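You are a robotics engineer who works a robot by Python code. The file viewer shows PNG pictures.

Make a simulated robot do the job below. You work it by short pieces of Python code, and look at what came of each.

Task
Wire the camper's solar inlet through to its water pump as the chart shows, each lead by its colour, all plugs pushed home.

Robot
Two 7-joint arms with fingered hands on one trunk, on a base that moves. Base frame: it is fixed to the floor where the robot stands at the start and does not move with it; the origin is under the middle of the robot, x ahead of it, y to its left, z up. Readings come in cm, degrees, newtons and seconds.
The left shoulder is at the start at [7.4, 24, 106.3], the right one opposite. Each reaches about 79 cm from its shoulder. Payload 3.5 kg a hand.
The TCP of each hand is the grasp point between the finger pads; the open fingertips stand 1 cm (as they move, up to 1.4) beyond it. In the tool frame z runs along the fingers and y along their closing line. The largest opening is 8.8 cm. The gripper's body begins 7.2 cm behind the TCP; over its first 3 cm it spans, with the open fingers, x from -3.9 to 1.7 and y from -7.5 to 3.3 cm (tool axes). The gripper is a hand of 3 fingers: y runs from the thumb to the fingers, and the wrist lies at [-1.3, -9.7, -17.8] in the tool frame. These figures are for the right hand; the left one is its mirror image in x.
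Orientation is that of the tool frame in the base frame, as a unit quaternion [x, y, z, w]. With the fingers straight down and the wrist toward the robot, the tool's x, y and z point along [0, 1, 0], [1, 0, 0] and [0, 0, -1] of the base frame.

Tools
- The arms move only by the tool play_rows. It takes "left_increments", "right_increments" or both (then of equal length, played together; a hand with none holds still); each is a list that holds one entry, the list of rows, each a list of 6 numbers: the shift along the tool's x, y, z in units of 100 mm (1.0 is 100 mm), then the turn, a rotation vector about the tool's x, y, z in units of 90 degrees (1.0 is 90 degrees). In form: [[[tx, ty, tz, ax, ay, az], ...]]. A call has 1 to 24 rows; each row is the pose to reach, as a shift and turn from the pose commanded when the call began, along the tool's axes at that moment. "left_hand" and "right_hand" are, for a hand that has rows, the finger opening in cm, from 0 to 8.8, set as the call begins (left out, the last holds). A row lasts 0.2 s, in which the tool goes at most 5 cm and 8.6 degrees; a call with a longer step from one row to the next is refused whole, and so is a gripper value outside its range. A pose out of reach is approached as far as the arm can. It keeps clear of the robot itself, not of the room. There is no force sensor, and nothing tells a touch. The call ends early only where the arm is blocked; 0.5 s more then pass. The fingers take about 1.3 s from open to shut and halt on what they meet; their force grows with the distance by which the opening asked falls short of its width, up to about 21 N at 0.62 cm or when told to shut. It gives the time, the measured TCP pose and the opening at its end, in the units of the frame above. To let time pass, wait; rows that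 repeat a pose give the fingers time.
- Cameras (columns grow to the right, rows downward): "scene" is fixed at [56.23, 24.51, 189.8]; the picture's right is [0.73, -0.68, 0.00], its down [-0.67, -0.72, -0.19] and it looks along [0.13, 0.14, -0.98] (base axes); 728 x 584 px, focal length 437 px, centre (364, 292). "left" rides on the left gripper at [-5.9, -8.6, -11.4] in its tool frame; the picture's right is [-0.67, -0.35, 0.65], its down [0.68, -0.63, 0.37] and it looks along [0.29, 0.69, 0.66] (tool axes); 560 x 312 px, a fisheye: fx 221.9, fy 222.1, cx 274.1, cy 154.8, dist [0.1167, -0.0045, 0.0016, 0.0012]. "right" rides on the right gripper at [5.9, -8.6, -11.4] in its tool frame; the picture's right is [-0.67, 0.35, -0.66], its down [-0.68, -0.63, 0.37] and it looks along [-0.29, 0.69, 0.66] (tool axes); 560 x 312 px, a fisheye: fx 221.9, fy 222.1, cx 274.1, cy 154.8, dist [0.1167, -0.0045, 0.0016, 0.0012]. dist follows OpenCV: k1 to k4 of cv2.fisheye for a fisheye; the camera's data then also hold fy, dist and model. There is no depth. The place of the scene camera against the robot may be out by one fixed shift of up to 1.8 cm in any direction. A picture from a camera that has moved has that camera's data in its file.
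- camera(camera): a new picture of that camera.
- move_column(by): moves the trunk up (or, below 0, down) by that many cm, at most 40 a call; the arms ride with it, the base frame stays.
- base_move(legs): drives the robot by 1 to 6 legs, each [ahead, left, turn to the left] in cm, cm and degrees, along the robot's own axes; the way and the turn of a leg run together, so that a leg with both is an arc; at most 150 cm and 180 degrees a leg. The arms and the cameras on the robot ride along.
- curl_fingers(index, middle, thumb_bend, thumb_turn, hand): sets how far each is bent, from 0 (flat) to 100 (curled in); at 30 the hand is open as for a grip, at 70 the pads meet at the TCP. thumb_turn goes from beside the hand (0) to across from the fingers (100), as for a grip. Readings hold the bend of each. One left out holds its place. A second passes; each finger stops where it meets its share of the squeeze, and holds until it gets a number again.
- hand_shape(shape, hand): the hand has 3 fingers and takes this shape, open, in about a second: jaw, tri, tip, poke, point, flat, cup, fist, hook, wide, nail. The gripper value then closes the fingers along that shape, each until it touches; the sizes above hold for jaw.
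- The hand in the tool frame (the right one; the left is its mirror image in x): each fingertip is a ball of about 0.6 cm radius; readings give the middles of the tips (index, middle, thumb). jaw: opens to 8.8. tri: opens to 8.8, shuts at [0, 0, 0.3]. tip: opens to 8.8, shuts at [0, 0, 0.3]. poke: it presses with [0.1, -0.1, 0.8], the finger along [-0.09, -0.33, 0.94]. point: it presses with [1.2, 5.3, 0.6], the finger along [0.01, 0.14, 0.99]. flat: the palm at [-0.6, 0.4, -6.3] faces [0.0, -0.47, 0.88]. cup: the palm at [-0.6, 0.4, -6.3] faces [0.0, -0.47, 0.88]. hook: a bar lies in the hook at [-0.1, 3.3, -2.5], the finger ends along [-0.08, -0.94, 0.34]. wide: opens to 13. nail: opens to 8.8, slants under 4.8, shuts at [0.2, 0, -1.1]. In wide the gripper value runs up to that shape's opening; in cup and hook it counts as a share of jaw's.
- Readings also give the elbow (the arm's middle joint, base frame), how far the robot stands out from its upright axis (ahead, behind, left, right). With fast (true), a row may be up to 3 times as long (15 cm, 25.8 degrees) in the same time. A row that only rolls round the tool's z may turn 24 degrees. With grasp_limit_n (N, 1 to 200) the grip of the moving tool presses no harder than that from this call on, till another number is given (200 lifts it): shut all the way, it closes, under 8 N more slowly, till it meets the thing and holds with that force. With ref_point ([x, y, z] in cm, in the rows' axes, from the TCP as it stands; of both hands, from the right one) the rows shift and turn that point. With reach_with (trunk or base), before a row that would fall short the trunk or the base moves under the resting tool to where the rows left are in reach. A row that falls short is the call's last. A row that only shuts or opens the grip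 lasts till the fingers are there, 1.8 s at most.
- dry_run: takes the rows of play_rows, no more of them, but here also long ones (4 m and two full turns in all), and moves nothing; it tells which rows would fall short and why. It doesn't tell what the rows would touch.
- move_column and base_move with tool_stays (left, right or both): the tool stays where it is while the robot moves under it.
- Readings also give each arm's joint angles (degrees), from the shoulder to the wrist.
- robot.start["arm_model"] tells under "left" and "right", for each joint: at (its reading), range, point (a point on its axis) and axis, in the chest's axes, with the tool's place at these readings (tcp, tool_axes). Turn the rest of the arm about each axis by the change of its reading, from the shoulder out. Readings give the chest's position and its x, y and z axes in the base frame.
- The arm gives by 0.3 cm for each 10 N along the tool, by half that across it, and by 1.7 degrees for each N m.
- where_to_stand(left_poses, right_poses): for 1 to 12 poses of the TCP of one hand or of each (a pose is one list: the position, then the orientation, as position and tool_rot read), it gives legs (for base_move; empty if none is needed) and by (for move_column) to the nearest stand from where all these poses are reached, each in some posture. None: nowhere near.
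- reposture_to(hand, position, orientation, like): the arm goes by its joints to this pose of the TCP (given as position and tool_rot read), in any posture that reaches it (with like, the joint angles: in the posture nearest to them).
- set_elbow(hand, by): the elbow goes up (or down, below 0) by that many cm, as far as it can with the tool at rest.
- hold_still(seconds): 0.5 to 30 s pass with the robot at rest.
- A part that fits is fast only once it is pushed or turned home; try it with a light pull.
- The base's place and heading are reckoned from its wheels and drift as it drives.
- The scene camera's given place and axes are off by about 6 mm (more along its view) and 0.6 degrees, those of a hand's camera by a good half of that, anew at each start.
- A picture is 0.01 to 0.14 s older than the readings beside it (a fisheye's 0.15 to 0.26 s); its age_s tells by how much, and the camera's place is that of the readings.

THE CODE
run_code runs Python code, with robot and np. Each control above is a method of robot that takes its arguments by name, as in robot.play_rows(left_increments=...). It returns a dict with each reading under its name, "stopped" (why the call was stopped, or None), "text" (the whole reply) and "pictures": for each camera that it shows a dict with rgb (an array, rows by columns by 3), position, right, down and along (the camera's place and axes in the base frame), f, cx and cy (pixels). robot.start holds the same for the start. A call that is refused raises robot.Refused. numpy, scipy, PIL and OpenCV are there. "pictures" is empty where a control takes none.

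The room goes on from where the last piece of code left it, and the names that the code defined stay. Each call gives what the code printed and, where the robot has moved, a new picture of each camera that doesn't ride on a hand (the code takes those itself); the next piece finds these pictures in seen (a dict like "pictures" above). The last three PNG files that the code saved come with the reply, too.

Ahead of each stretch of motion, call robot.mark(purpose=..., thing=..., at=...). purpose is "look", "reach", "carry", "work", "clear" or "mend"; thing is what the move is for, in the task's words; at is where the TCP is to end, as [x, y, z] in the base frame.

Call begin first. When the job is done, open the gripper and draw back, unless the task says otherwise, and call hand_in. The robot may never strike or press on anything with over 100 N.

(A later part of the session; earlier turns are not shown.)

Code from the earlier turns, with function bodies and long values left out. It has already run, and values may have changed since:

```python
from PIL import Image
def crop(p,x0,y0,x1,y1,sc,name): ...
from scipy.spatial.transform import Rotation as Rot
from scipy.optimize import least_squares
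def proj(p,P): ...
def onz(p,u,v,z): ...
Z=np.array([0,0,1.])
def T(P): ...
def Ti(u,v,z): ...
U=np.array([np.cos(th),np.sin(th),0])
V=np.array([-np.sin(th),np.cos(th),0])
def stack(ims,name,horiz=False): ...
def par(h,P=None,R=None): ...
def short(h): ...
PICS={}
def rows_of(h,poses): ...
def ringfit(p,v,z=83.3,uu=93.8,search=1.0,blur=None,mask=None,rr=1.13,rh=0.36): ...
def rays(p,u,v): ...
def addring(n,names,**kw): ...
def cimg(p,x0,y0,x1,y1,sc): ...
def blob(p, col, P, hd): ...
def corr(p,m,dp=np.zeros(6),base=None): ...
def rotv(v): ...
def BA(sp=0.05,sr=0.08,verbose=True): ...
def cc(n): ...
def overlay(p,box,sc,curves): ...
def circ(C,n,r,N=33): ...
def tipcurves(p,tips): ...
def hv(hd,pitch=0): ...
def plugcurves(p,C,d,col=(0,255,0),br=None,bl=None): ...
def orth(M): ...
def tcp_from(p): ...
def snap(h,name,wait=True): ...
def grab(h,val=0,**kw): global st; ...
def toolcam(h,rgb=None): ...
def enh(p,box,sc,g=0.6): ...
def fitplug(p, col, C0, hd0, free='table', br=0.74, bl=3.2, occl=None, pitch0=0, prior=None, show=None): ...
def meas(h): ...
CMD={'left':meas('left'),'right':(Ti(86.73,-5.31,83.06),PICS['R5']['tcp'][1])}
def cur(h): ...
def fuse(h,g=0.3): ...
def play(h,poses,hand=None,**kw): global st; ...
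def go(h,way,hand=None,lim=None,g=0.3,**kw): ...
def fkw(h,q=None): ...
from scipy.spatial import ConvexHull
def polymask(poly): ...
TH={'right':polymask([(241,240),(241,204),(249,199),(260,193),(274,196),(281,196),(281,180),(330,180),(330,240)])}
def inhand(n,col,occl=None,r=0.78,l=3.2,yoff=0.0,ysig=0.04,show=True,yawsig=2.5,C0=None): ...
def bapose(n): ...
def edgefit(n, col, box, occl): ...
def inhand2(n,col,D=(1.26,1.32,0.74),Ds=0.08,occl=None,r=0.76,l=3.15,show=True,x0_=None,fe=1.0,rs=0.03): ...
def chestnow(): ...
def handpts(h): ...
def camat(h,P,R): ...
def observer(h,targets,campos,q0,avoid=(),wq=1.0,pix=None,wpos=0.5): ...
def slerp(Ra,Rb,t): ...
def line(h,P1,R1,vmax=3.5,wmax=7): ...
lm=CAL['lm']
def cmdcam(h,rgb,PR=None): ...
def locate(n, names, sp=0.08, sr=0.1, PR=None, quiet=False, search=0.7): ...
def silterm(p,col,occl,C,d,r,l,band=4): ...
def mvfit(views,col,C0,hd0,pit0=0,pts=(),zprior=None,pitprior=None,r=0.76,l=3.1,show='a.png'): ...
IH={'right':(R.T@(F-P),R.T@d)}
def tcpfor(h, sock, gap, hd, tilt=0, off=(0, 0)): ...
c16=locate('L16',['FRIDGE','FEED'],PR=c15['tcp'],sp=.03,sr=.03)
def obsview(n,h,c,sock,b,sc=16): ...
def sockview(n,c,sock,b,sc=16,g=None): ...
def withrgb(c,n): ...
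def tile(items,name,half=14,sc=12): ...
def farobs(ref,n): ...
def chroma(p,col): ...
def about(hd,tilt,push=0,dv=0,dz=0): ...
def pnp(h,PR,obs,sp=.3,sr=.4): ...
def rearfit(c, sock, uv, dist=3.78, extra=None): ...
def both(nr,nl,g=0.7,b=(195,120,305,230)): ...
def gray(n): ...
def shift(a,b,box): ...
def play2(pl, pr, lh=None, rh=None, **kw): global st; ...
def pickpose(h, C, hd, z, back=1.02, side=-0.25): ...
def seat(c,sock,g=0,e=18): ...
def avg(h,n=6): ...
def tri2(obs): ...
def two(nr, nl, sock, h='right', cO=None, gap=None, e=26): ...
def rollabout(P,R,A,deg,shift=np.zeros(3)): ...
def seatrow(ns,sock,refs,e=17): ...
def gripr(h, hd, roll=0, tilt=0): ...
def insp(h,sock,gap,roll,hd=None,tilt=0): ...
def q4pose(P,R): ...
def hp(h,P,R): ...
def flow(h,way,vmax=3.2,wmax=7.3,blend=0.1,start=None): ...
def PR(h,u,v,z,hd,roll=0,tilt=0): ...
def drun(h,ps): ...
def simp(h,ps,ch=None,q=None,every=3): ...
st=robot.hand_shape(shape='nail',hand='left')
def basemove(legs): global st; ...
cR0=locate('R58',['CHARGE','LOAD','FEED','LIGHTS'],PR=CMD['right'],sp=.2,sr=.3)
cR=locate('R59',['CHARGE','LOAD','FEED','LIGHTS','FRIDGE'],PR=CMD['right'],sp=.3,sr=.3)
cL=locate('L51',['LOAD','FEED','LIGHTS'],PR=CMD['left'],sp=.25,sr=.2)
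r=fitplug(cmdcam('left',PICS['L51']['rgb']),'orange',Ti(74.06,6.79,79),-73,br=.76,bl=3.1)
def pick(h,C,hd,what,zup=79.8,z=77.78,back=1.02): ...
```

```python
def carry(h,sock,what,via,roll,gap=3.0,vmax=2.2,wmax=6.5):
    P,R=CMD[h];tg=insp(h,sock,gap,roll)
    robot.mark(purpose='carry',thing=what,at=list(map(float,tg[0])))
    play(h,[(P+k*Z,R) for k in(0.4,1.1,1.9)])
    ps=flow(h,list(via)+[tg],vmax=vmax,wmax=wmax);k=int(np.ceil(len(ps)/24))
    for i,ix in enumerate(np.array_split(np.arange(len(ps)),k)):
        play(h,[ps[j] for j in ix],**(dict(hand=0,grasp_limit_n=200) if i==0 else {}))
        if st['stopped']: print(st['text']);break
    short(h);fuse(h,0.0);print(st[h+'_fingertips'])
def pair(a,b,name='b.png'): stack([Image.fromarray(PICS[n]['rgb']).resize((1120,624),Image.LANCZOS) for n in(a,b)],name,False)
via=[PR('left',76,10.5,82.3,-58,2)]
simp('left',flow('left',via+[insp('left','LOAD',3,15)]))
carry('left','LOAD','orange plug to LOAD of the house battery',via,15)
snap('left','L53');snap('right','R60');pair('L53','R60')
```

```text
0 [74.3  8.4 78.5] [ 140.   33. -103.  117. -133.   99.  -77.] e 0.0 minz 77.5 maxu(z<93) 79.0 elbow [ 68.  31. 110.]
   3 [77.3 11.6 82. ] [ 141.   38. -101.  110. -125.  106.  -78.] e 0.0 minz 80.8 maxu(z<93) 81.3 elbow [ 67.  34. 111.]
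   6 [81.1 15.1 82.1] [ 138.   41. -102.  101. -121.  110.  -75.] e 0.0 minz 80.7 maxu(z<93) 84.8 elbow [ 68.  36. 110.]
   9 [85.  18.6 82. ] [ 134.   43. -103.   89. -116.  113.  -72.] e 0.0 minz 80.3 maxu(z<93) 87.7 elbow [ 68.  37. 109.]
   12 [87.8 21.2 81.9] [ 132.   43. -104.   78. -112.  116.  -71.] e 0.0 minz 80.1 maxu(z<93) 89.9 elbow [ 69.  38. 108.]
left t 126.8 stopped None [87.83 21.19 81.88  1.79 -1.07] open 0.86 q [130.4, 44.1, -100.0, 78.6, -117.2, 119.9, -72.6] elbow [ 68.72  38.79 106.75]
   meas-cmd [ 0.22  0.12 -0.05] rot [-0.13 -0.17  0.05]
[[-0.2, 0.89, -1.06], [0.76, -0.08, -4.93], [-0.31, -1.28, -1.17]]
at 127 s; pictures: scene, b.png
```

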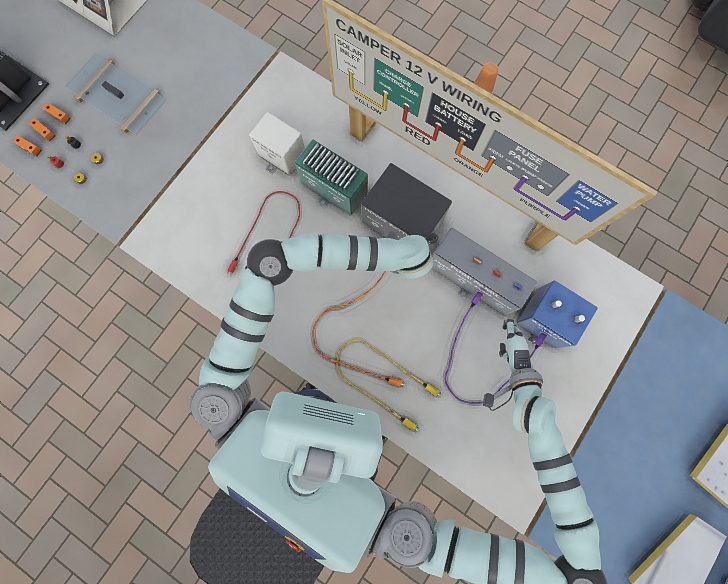

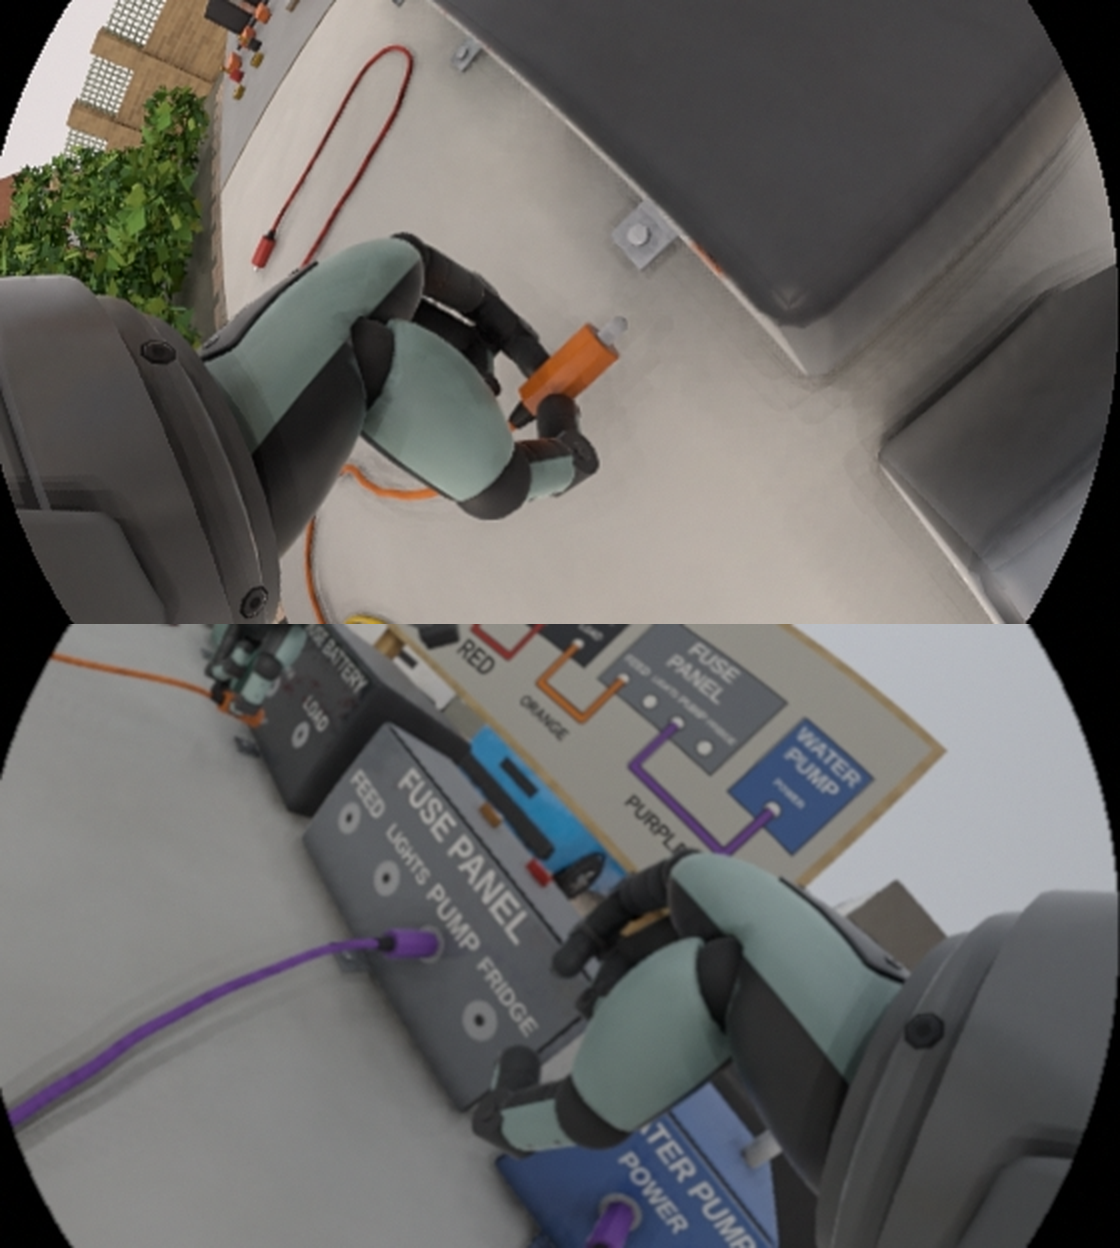

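```python
cR=locate('R60',['LOAD','FEED','LIGHTS','FRIDGE'],PR=CMD['right'],sp=.3,sr=.3)
cH=cmdcam('left',PICS['L53']['rgb'],meas('left'));P,R=CMD['left']
Ft,dt=IH['left'];C=P+R@(Ft-1.53*dt);d=R@dt
b=(98,22,158,66);im1=overlay(enh(cR,b,1,.7),b,12,plugcurves(cR,C,d,br=.75,bl=3.06))
b=(245,148,325,222);im2=overlay(enh(cH,b,1,.9),b,8,plugcurves(cH,C,d,br=.75,bl=3.06))
stack([im1,im2],'a.png',True)
tile([('L43',(275,274)),('L53',(319,118)),('L53',(232,28)),('R52',(147,187)),('L43',(368,113)),('L51',(317,50)),('L42',(314,215)),('R59',(123,60))],'b.png')
```

```text
R60 shift [0.02 0.09 0.08] rot [ 0.04 -0.    0.03] res [ 0.01 -0.02  0.03 -0.   -0.06  0.03  0.02 -0.02]
at 127 s; pictures: a.png, b.png
```

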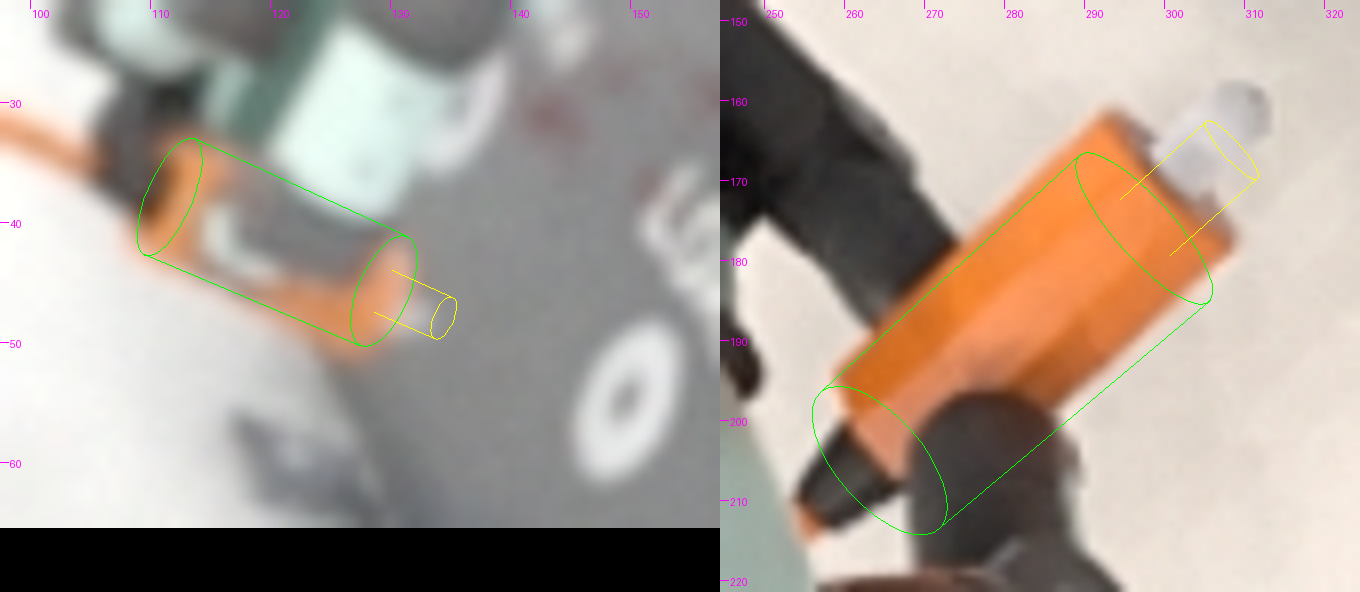

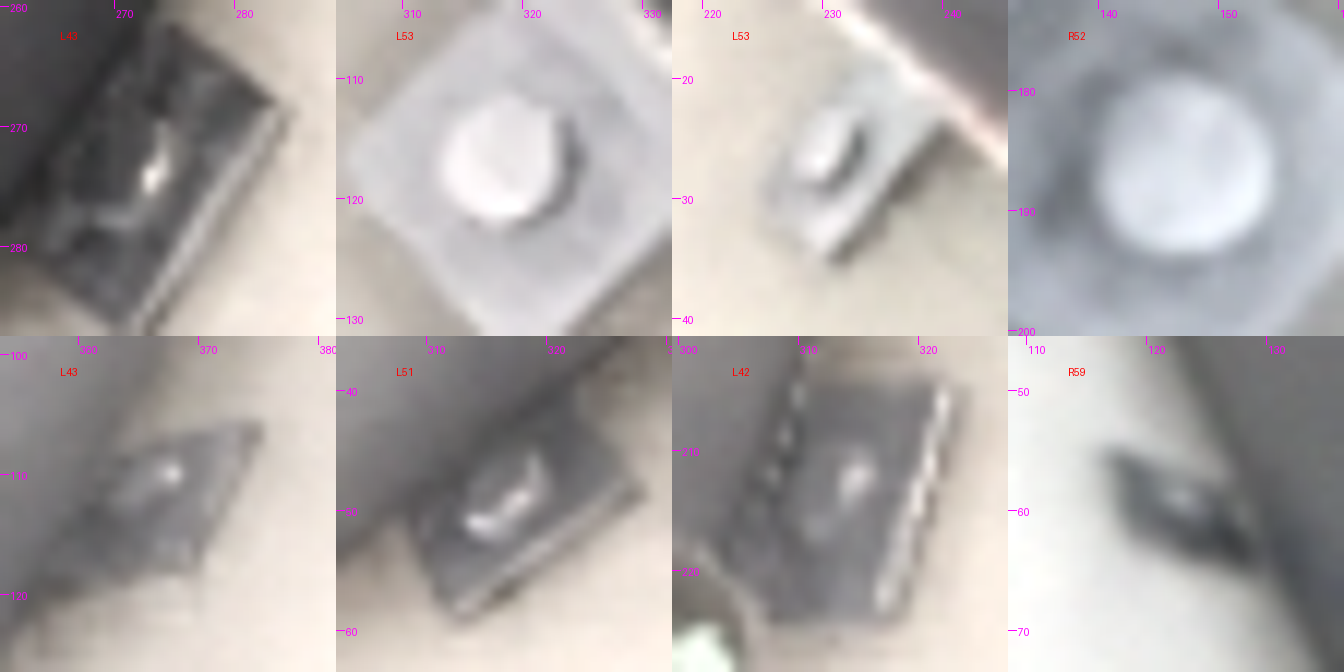

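```python
c43=locate('L43',['CHARGE','FEED','LIGHTS','PUMP','FRIDGE'],quiet=True)
c52=cmdcam('right',PICS['R52']['rgb'],PICS['R52']['tcp'])
def tri3(obs,x0):
    so=least_squares(lambda x:np.concatenate([proj(c,x)-uv for c,uv in obs]),x0);return so.x,so.fun.round(1)
c51=cL
s,e=tri3([(c52,(147.3,186.3)),(c51,(316.3,48.3)),(c16,(312.6,212.4))],Ti(93,1.6,79));print('fuse screw',T(s),e)
s,e=tri3([(cH,(318.0,116.8)),(c43,(270.0,273.0))],Ti(93,25.6,79));print('battery screw',T(s),e)
for z in(78.8,78.9,79.0): print(z,T(onz(cH,318.0,116.8,z)),T(onz(cH,230.0,25.3,z)),T(onz(c52,147.3,186.3,z)),T(onz(c43,270,273,z)))
print(T(cH['position']),T(camat('left',*CMD['left'])['position']))
```

```text
fuse screw [93.18  1.48 78.53] [-0.3  0.7  0.9 -0.8 -0.4 -0.2]
battery screw [93.38 25.74 78.56] [ 0.1  0.2 -0.2  0.1]
78.8 [93.4  25.62 78.8 ] [93.41 45.8  78.8 ] [93.19  1.52 78.8 ] [93.01 25.68 78.8 ]
78.9 [93.41 25.57 78.9 ] [93.42 45.62 78.9 ] [93.19  1.56 78.9 ] [92.87 25.67 78.9 ]
79.0 [93.42 25.51 79.  ] [93.43 45.43 79.  ] [93.19  1.59 79.  ] [92.73 25.66 79.  ]
[94.56 16.22 95.21] [94.37 16.06 95.22]
at 127 s; pictures: none, as the robot has not moved
```

```python
SCR={'solar':Ti(93.28,63.58,78.58),'ctl':Ti(93.28,46.15,78.58),'bat':Ti(93.28,25.66,78.58),'fuse':Ti(93.28,1.62,78.58),'pump':Ti(93.28,-19.37,78.58)}
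def locs(n,marks,PR=None,sp=0.12,sr=0.15,sig=0.4):
    p=PICS[n];h=p['hand'];P,R=PR or ((CMD[h][0]+p['tcp'][0])/2,slerp(CMD[h][1],p['tcp'][1],.5))
    X=np.array([SCR[k] if isinstance(k,str) else k for k,uv in marks]);obs=np.array([uv for k,uv in marks],float)
    f=lambda x:np.r_[((proj(camat(h,P+x[:3],rotv(x[3:])@R),X)-obs)/sig).ravel(),x[:3]/sp,x[3:]/sr]
    x=least_squares(f,np.zeros(6),x_scale=.1).x;P1,R1=P+x[:3],rotv(x[3:])@R
    c=camat(h,P1,R1);c['rgb']=p['rgb'];c['tcp']=(P1,R1);print(n,'true-CMD',T(P1-CMD[h][0]),'rot',x[3:],'res',(proj(c,X)-obs).ravel());return c
cH=locs('L53',[('bat',(318.0,116.8)),('ctl',(230,25.3))])
TH['left']=polymask([(266,206),(268,199),(273,195),(280,195),(286,198),(290,206),(295,225),(266,225)])
mO=polymask([(113,37),(118,36),(120,31),(126,24),(135,28),(131,42),(128,45),(121,46),(114,44)])
Pc,Rc=cH['tcp'];Sk=lm['LOAD']
F,d=mvfit([(cH,TH['left']),(cR,mO)],'orange',Pc+Rc@(Ft-1.53*dt),0,0,pts=[(cH,0.9,(310.8,159.6),.4),(cH,-4.1,(256,211),.5)],show='a.png')
print('in hand',Rc.T@(F-Pc),Rc.T@d,'tip-socket',T(F+d*.9-Sk))
F1,d1=mvfit([(cH,TH['left'])],'orange',Pc+Rc@(Ft-1.53*dt),0,0,pts=[(cH,0.9,(310.8,159.6),.4),(cH,-4.1,(256,211),.5)],show=None)
print('in hand',Rc.T@(F1-Pc),Rc.T@d1,'tip-socket',T(F1+d1*.9-Sk))
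```

```text
L53 true-CMD [ 0.12  0.03 -0.05] rot [0.   0.   0.02] res [ 0.06  0.01 -0.06  0.03]
C [88.99 21.3  82.87] hd,pitch [ 4.28 -7.17] r,l [0.76 3.11] front [90.53 21.42 82.67] tip [91.44 21.48 82.56]
in hand [-2.58 -0.12 -0.89] [-0.99  0.07  0.09] tip-socket [-2.88  0.32 -0.51]
C [88.99 21.32 82.83] hd,pitch [ 4.77 -8.13] r,l [0.77 3.09] front [90.52 21.44 82.61] tip [91.43 21.52 82.48]
in hand [-2.57 -0.08 -0.83] [-0.99  0.08  0.11] tip-socket [-2.89  0.35 -0.59]
at 127 s; pictures: a.png
```

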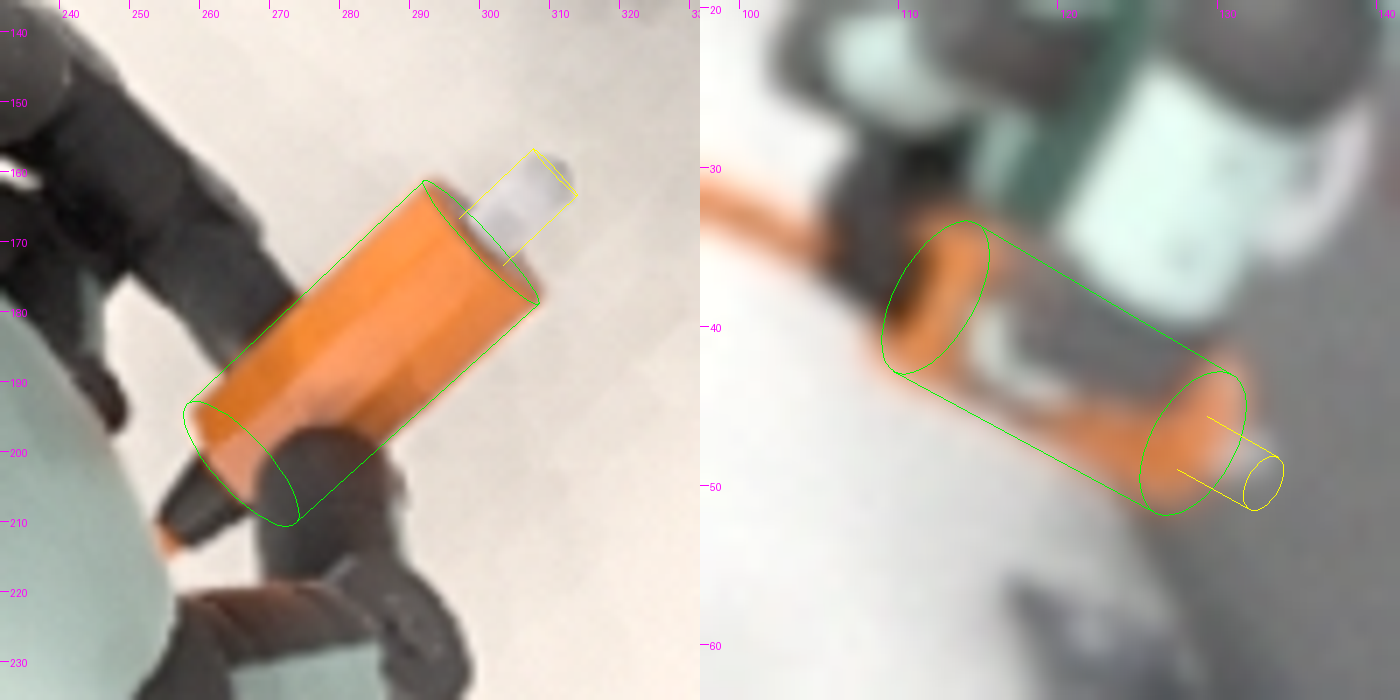

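```python
A=avg('right',5);c2=dict(cR);c2['rgb']=A.astype(np.uint8)
b=(100,26,140,56);overlay(enh(c2,b,1,.8),b,28,[]).save('b.png')
def inhand(h,cH,cO,col,sock,tipH,tipO,bootH,bootO,mO=None,wt=.15):
    Pc,Rc=cH['tcp'];Sk=lm[sock]
    tp,e1=tri3([(cH,tipH),(cO,tipO)],Sk-3*U);bt,e2=tri3([(cH,bootH),(cO,bootO)],Sk-8*U)
    d=(tp-bt)/np.linalg.norm(tp-bt);print('tip',T(tp-Sk),e1,'boot',T(bt-Sk),e2,'len %.2f hd %.1f pitch %.1f'%(np.linalg.norm(tp-bt),np.degrees(np.arctan2(d@V,d@U)),np.degrees(np.arcsin(d[2]))))
    F,d=mvfit([(cH,TH[h]),(cO,mO)],col,tp-2.45*d,np.degrees(np.arctan2(d@V,d@U)),np.degrees(np.arcsin(d[2])),pts=[(cH,0.9,tipH,.3),(cO,0.9,tipO,wt),(cH,-4.1,bootH,.4),(cO,-4.1,bootO,wt)],show='a.png')
    print('in hand',Rc.T@(F-Pc),Rc.T@d,'tip-socket',T(F+d*.9-Sk));return F,d
F,d=inhand('left',cH,cR,'orange','LOAD',(310.8,159.6),(133.0,48.6),(256,211),(105.6,35.4),mO)
```

```text
tip [-2.83  0.31 -0.39] [-0.4  0.   0.5  0.8] boot [-7.92 -0.   -0.02] [-0.  -0.   0.   0.1] len 5.11 hd 3.5 pitch -4.1
C [88.97 21.31 82.86] hd,pitch [ 3.24 -4.79] r,l [0.76 3.08] front [90.5  21.39 82.73] tip [91.42 21.44 82.65]
in hand [-2.55 -0.16 -0.93] [-1.    0.04  0.06] tip-socket [-2.9   0.28 -0.41]
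at 127 s; pictures: b.png, a.png
```

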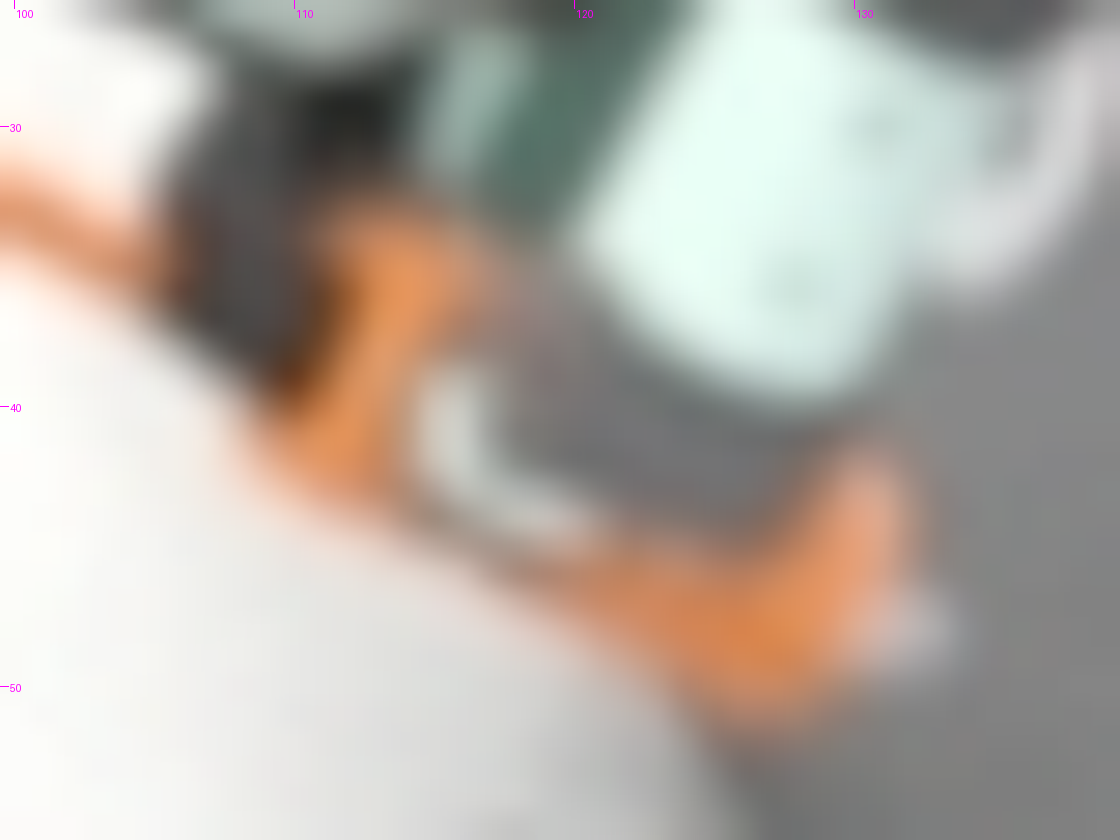

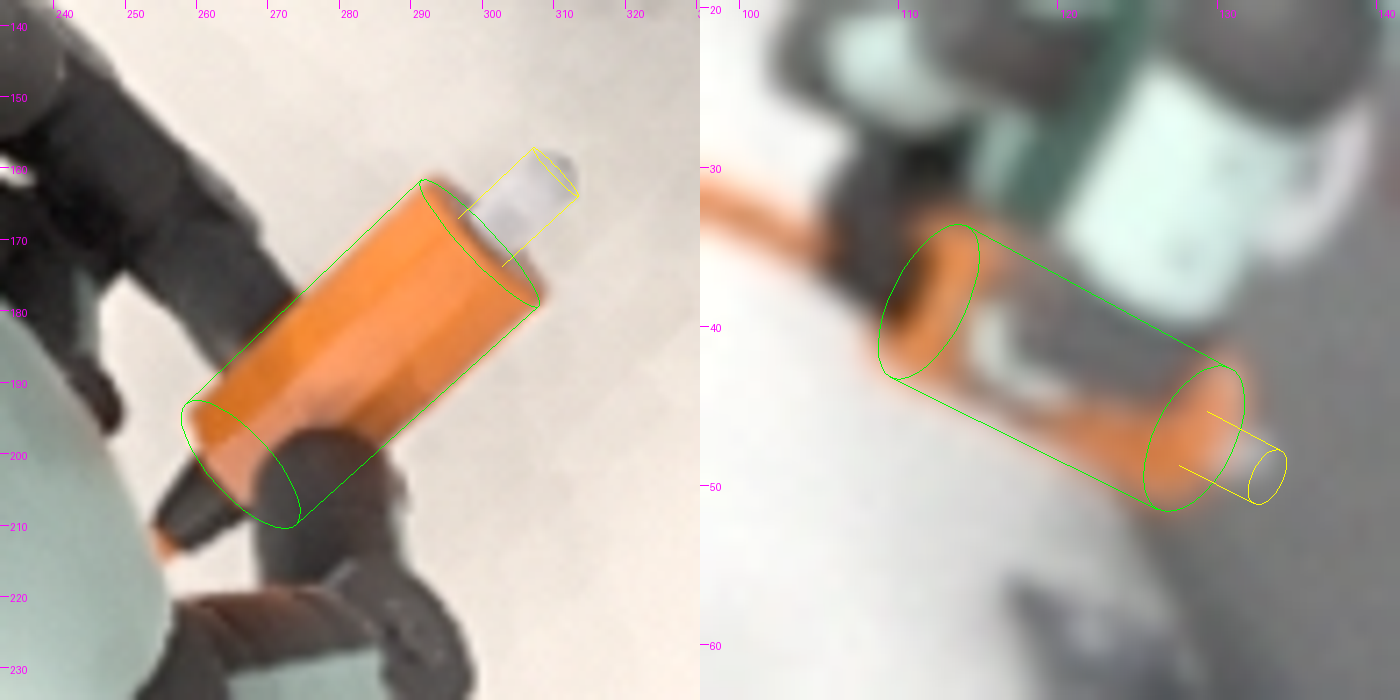

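```python
def aim(h,cH,tip,d,sock,gap=0.35,what=None):
    Pc,Rc=cH['tcp'];P,R=CMD[h];Q=Rot.from_rotvec(np.cross(d,U)).as_matrix();Sk=lm[sock]
    IH[h]=(R.T@(tip-0.9*d-P),R.T@d)
    P1,R1=Sk-gap*U+Q@(P-tip),Q@R
    ps=flow(h,[(P1-1.3*U,R1),(P1,R1)],vmax=1.0,wmax=3)
    drun(h,ps+[(P1+k*U,R1) for k in(1,2)])
    play(h,ps);short(h);fuse(h,0);print(st[h+'_fingertips'],'fk-cmd',par(h,*fkw(h))-par(h))
aim('left',cH,lm['LOAD']+Ti(-2.87,.27,-.34),hv(3,-3.6),'LOAD')
snap('left','L54');snap('right','R61')
cR=locate('R61',['FEED','LIGHTS','FRIDGE'],PR=cR['tcp'],sp=.1,sr=.15)
two('L54','R61','LOAD',h='left',cO=cR,e=20)
```

```text
left 7 every row is in reach
left t 128.2 stopped None [90.4  21.1  81.99 -1.2   2.52] open 0.77 q [130.2, 42.9, -100.2, 75.2, -118.8, 116.5, -74.8] elbow [ 68.82  37.77 106.43]
   meas-cmd [0.09 0.09 0.1 ] rot [-0.33  0.17  0.18]
[[-0.44, 0.87, -0.97], [0.76, -0.08, -4.93], [-0.13, -1.15, -1.24]] fk-cmd [-0.21 -0.    0.4   0.23 -0.03]
R61 shift [ 0.01 -0.01 -0.01] rot [-0.01 -0.   -0.01] res [ 0.03 -0.   -0.04  0.01  0.01 -0.  ]
at 128 s; pictures: scene, a.png
```

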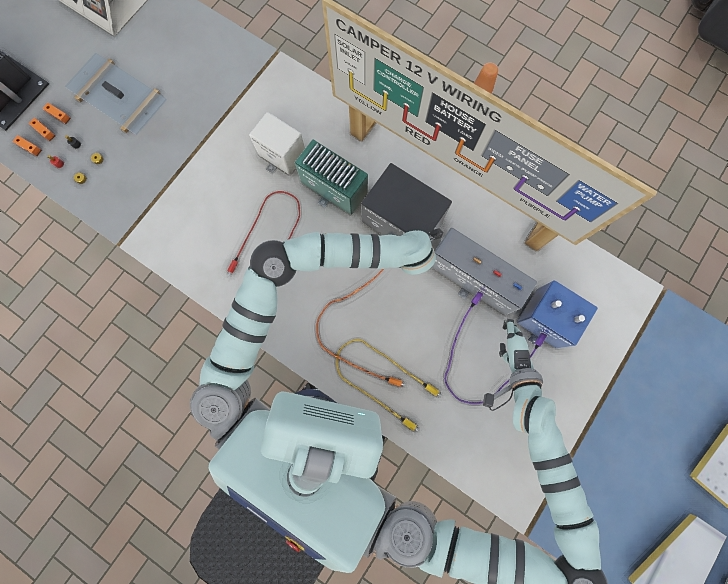

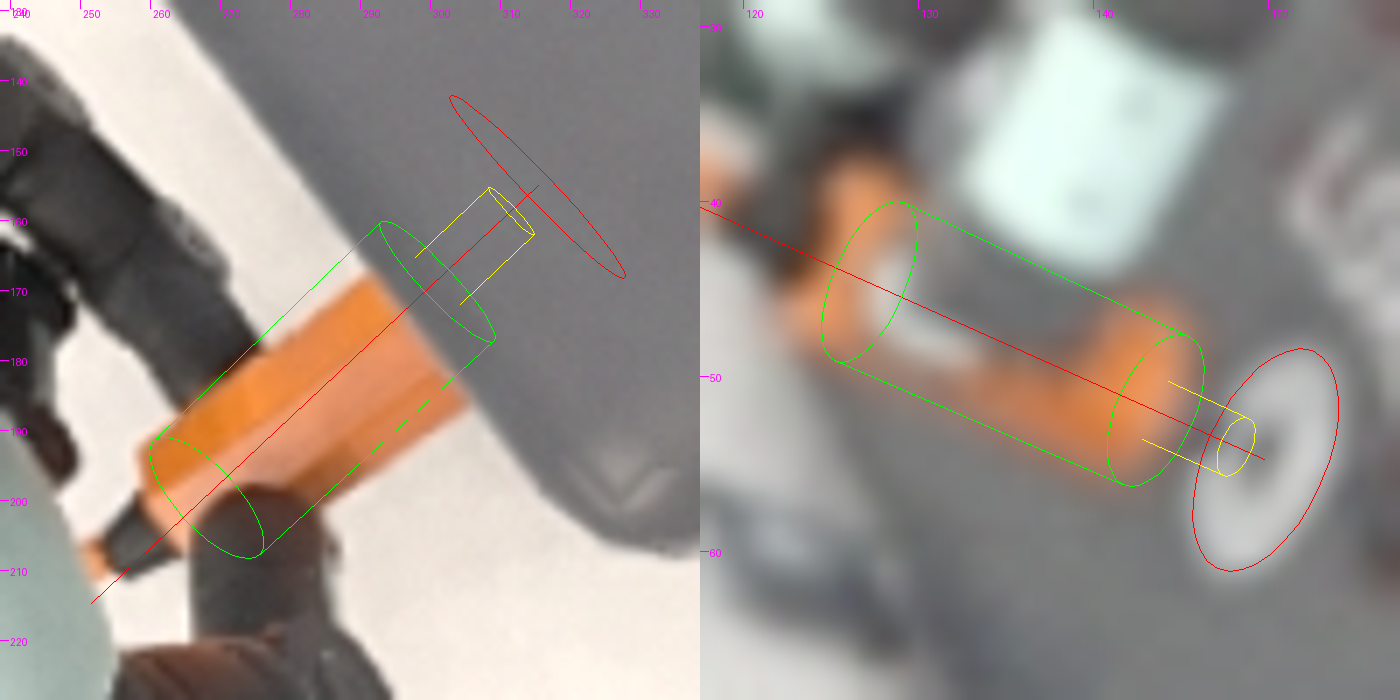

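```python
snap('left','L55');snap('right','R62');print(st['left_fingertips'])
A=avg('right',5);c2=dict(cR);c2['rgb']=A.astype(np.uint8)
b=(114,30,158,64);overlay(enh(c2,b,1,.8),b,24,[]).save('b.png')
pair('L55','R62','c.png')
Pm,Rm=meas('left');P,R=CMD['left']
cH=cmdcam('left',PICS['L55']['rgb'],(P+Ti(.1,.04,0),R));cH['tcp']=(P+Ti(.1,.04,0),R)
mH=TH['left']|polymask([(262,128),(340,128),(340,210),(318,203),(306,187),(290,166)])
mO=polymask([(127,42),(131,41),(133,35),(140,28),(148,32),(143,44),(140,47),(138,49.5),(132,50),(127,47)])
F,d=mvfit([(cH,mH),(cR,mO)],'orange',lm['LOAD']+Ti(-2.9,0,.3),-8,0,pts=[(cH,-4.1,(254.2,207.5),.4),(cR,-4.1,(119.2,39.5),.25)],show='a.png')
print('tip-socket',T(F+d*.9-lm['LOAD']),'in hand',R.T@(F-cH['tcp'][0]),R.T@d)
```

```text
[[-0.44, 0.87, -0.97], [0.76, -0.08, -4.93], [-0.13, -1.15, -1.24]]
C [91.33 21.12 83.06] hd,pitch [-9.19  2.84] r,l [0.77 3.06] front [92.83 20.88 83.13] tip [93.74 20.73 83.18]
tip-socket [-0.58 -0.43  0.11] in hand [-2.39 -0.48 -0.95] [-0.99 -0.14  0.03]
at 128 s; pictures: b.png, c.png, a.png
```

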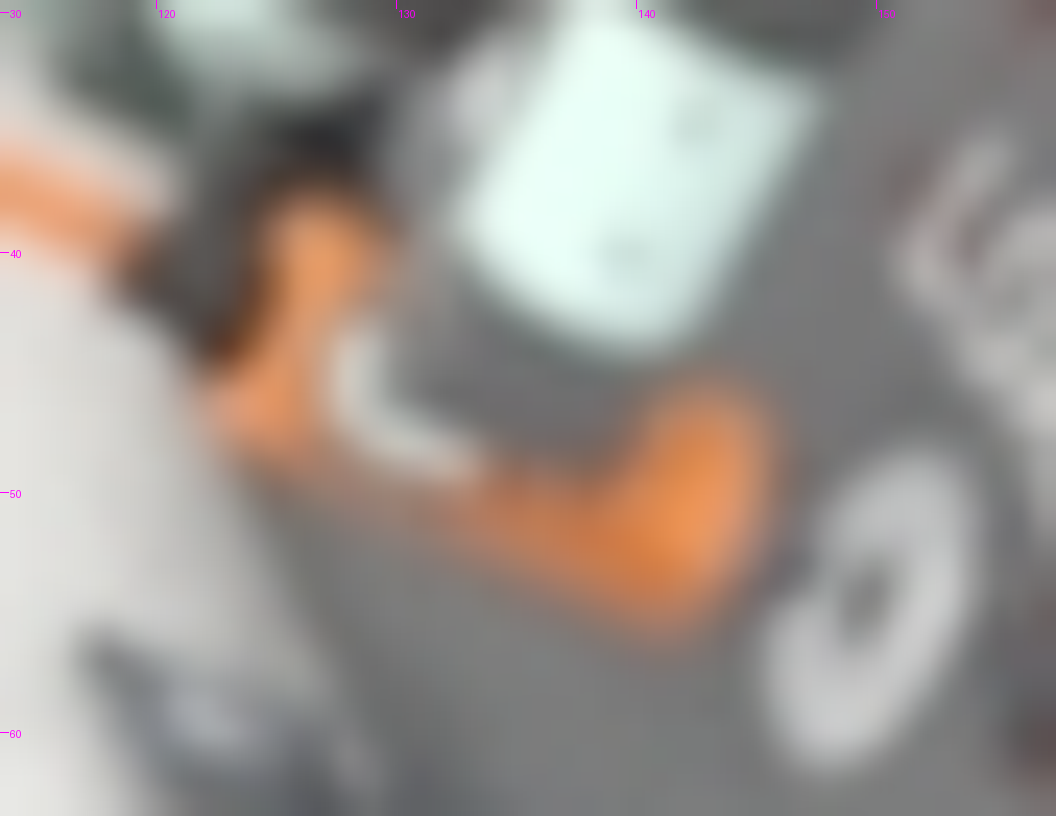

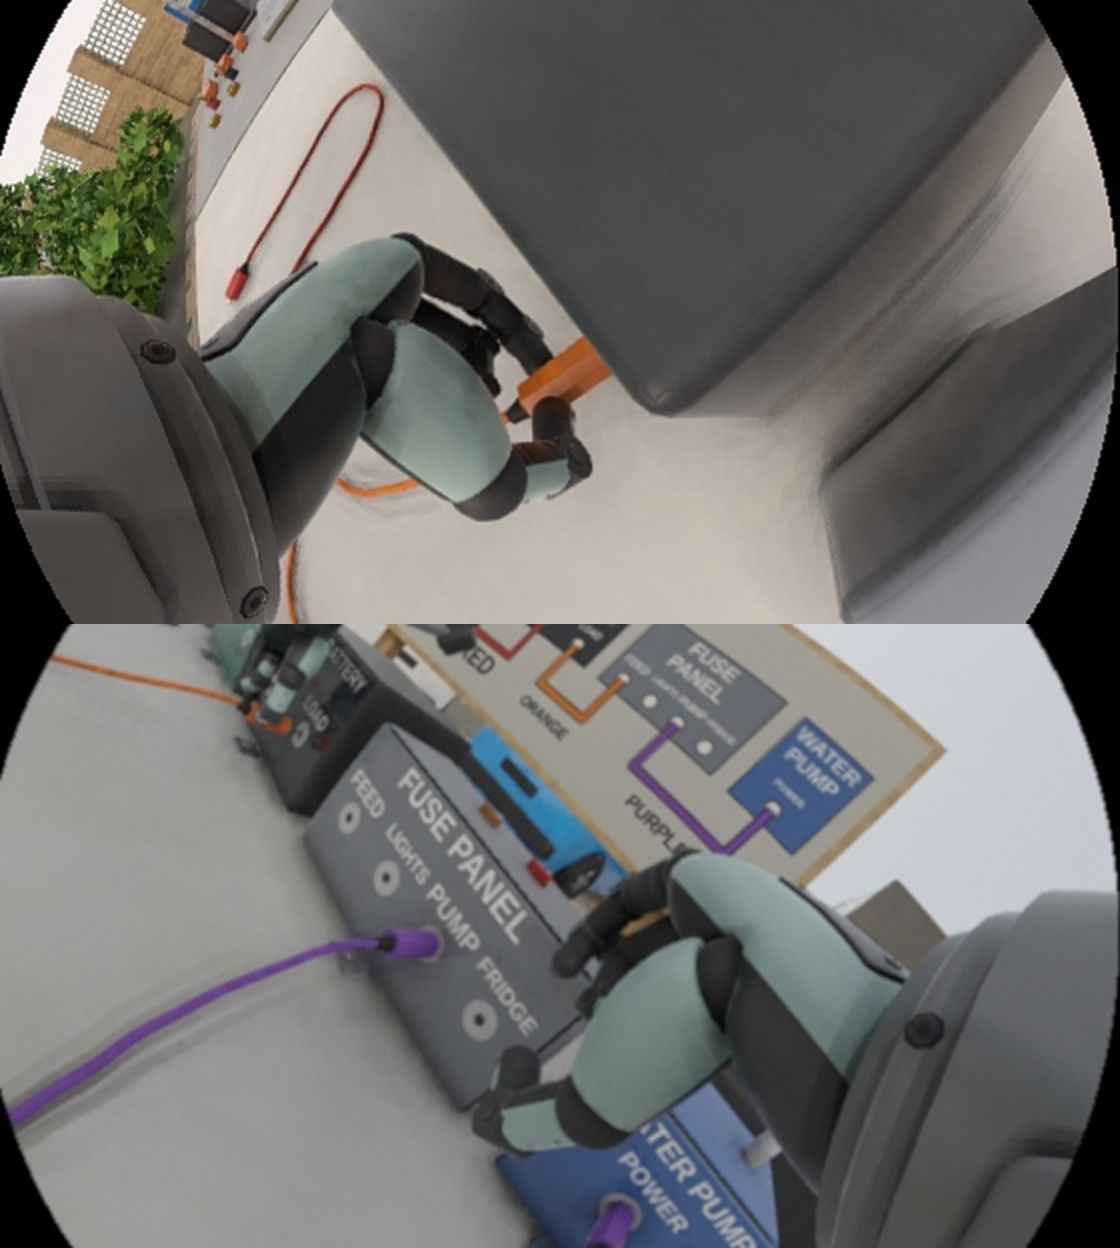

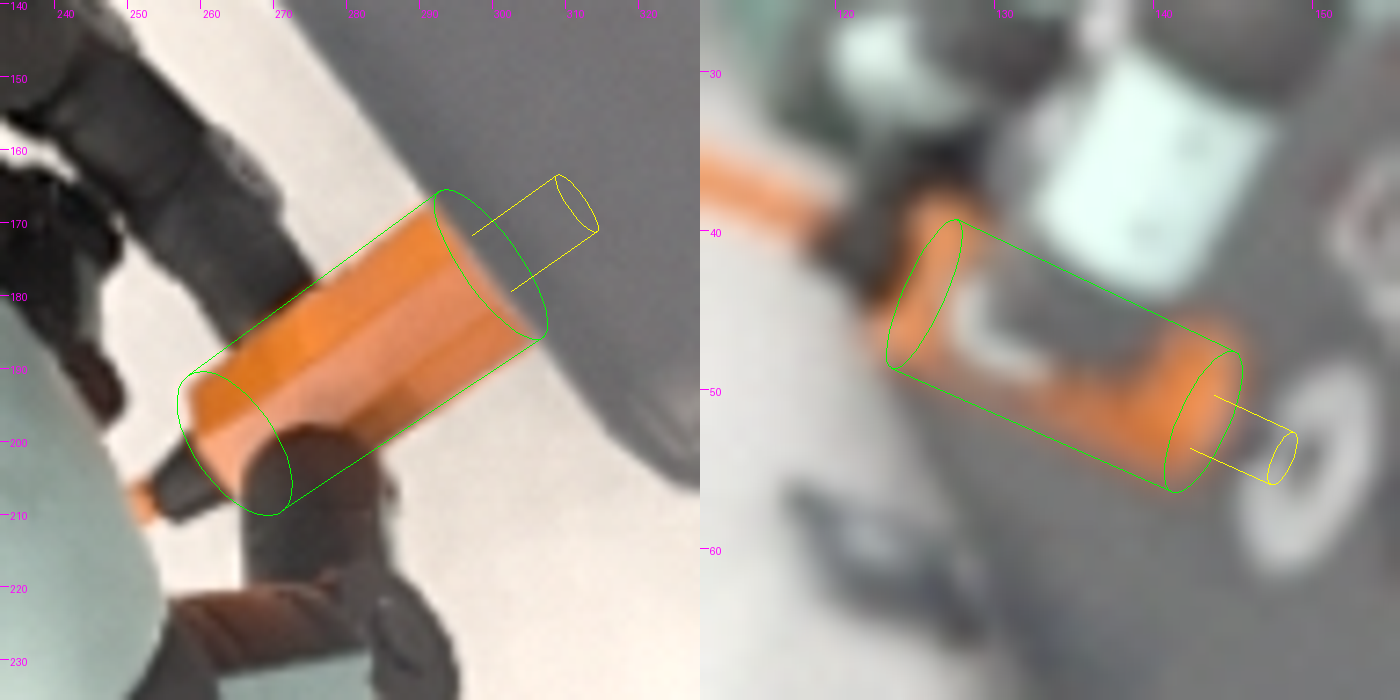

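```python
def silterm2(p,col,occl,C,d,r,l,band=4):
    c=chroma(p,col)/(p['rgb'].astype(float).max(2)+15);H,W=c.shape
    pt=proj(p,np.vstack([circ(C+d*l/2,d,r,17),circ(C-d*l/2,d,r,17)]));x0,y0=np.maximum(pt.min(0)-12,0).astype(int);x1,y1=np.minimum(pt.max(0)+12,[W,H]).astype(int)
    cw=c[y0:y1,x0:x1];X,Y=np.meshgrid(np.arange(x0,x1),np.arange(y0,y1));pix=np.stack([X,Y],-1).astype(float);oc=occl[y0:y1,x0:x1] if occl is not None else np.zeros_like(cw,bool)
    def sd(C,d,r,l,px_=pix):
        e=ConvexHull(proj(p,np.vstack([circ(C+d*l/2,d,r,17)[:-1],circ(C-d*l/2,d,r,17)[:-1]]))).equations;return (px_@e[:,:2].T+e[:,2]).max(-1)
    s=sd(C,d,r,l);top=np.percentile(cw[(s<-1.0)&~oc],70);bg=np.median(cw[(s>2.5)&(s<8)&~oc]);w=np.clip((cw-bg)/(top-bg),0,1)
    m=(abs(s)<band)&~oc;pm=pix[m];wm=w[m]
    return lambda C,d,r,l,soft,dil:1/(1+np.exp(np.clip((sd(C,d,r,l,pm)-dil)/soft,-30,30)))-wm
def mv2(views,col,C0,hd0,pit0=0,pts=(),wts=(1,3.5),r=0.75,l=3.08,show='a.png'):
    x=np.r_[T(C0),hd0,pit0,np.zeros(len(views))];un=lambda x:(Ti(*x[:3]),hv(x[3],x[4]),r,l)
    for band,soft in((5,1.1),(3,.7),(3,.6),(3,.6)):
        terms=[silterm2(p,col,oc,*un(x),band) for p,oc in views]
        def f(x):
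            C,d,r_,l_=un(x);rb=lambda e:e/np.sqrt(1+(e/.4)**2)**.5
            o=[w*rb(t(C,d,r_,l_,soft,x[5+i])) for i,(t,w) in enumerate(zip(terms,wts))]+[x[5:]*.7]
            for p,s,uv,sg in pts: o.append((proj(p,C+d*(l_/2+s))-uv)/sg*.5)
            return np.concatenate(o)
        x=least_squares(f,x,x_scale=np.r_[.1,.1,.1,3,3,np.ones(len(views))]).x
    C,d,r_,l_=un(x);print('C',x[:3],'hd,pitch',x[3:5],'dil',x[5:])
    if show:
        ims=[]
        for p,oc in views:
            q=proj(p,C).astype(int);e=int(max(20,np.linalg.norm(proj(p,C+d*3)-q)+3));b=(max(q[0]-e,0),max(q[1]-e,0),min(q[0]+e,560),min(q[1]+e,312));ims.append(overlay(enh(p,b,1,.85),b,350/e,plugcurves(p,C,d,br=r_,bl=l_)))
        stack(ims,show,True)
    return C+d*l_/2,d
c2=dict(cR);c2['rgb']=A
c2['rgb']=A.astype(np.uint8)
F,d=mv2([(cH,mH),(c2,mO)],'orange',lm['LOAD']+Ti(-3,-.1,.15),-9,2,pts=[(cH,-4.1,(254.2,207.5),.4),(cR,-4.1,(119.2,39.7),.25)])
print('tip-socket',T(F+d*.9-lm['LOAD']),'in hand',R.T@(F-cH['tcp'][0]),R.T@d)
```

```text
C [91.2  21.14 83.16] hd,pitch [-10.01   3.09] dil [-0.55  0.67]
tip-socket [-0.7  -0.45  0.22] in hand [-2.28 -0.52 -1.05] [-0.99 -0.15  0.03]
at 128 s; pictures: a.png
```

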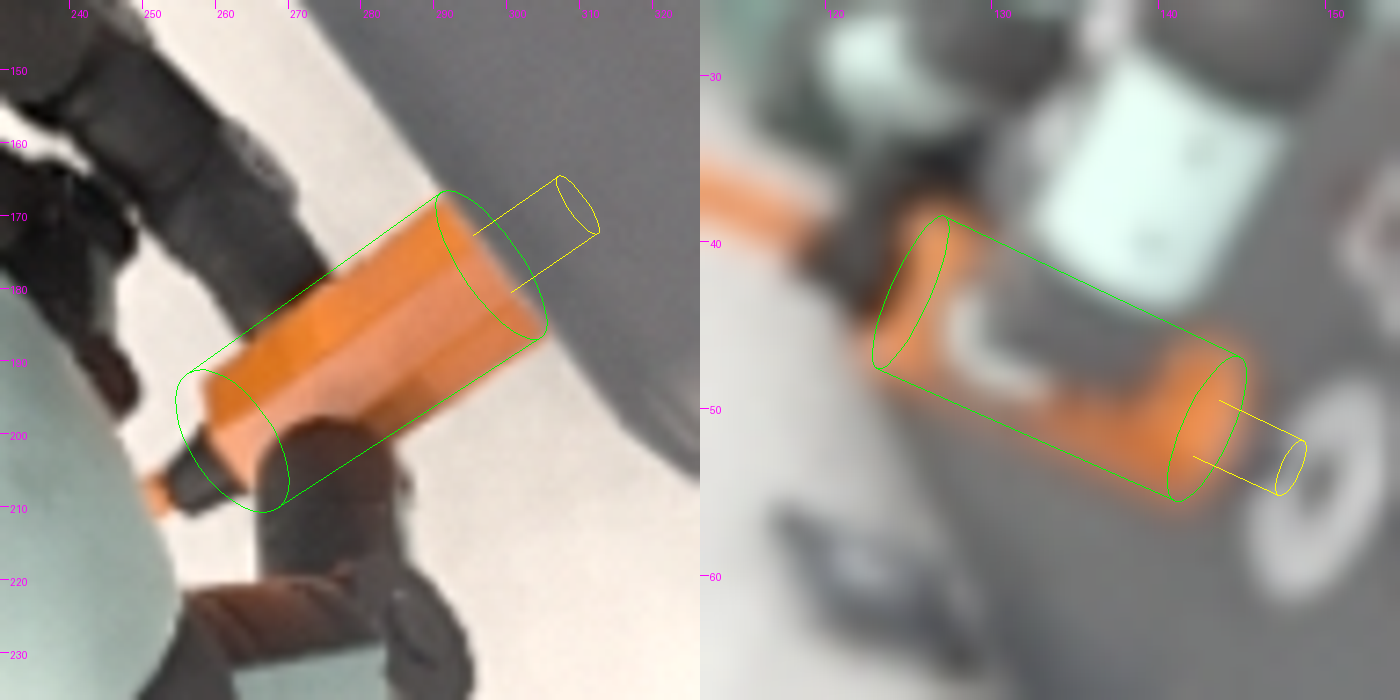

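```python
def aim2(h,tip,d,sock,gap=0.2):
    P,R=CMD[h];Q=Rot.from_rotvec(np.cross(d,U)).as_matrix();Sk=lm[sock]
    IH[h]=(R.T@(tip-0.9*d-P),R.T@d)
    P1,R1=Sk-gap*U+Q@(P-tip),Q@R
    play(h,flow(h,[(P1,R1)],vmax=0.8,wmax=5));short(h);fuse(h,0);print(st[h+'_fingertips'],'fk-cmd',par(h,*fkw(h))-par(h))
aim2('left',lm['LOAD']+Ti(-0.68,-.45,.2),hv(-9,2.3),'LOAD')
snap('left','L56');snap('right','R63')
PICS['R63']['rgb']=avg('right',4).astype(np.uint8)
cR=locate('R63',['FEED','LIGHTS','FRIDGE'],PR=cR['tcp'],sp=.1,sr=.15)
two('L56','R63','LOAD',h='left',cO=cR,e=20)
```

```text
left t 129.3 stopped None [90.81 21.04 81.92  7.75  0.23] open 0.77 q [129.9, 39.6, -101.5, 68.3, -117.0, 121.0, -73.0] elbow [ 69.44  36.08 105.73]
   meas-cmd [-0.04  0.14 -0.01] rot [ 0.05 -0.2   0.15]
[[-0.44, 0.87, -0.97], [0.76, -0.08, -4.93], [-0.13, -1.15, -1.24]] fk-cmd [-0.25  0.04  0.22  0.36  0.34]
R63 shift [-0. -0. -0.] rot [ 0.    0.   -0.01] res [ 0.03 -0.01 -0.04  0.01  0.01 -0.  ]
at 129 s; pictures: scene, a.png
```

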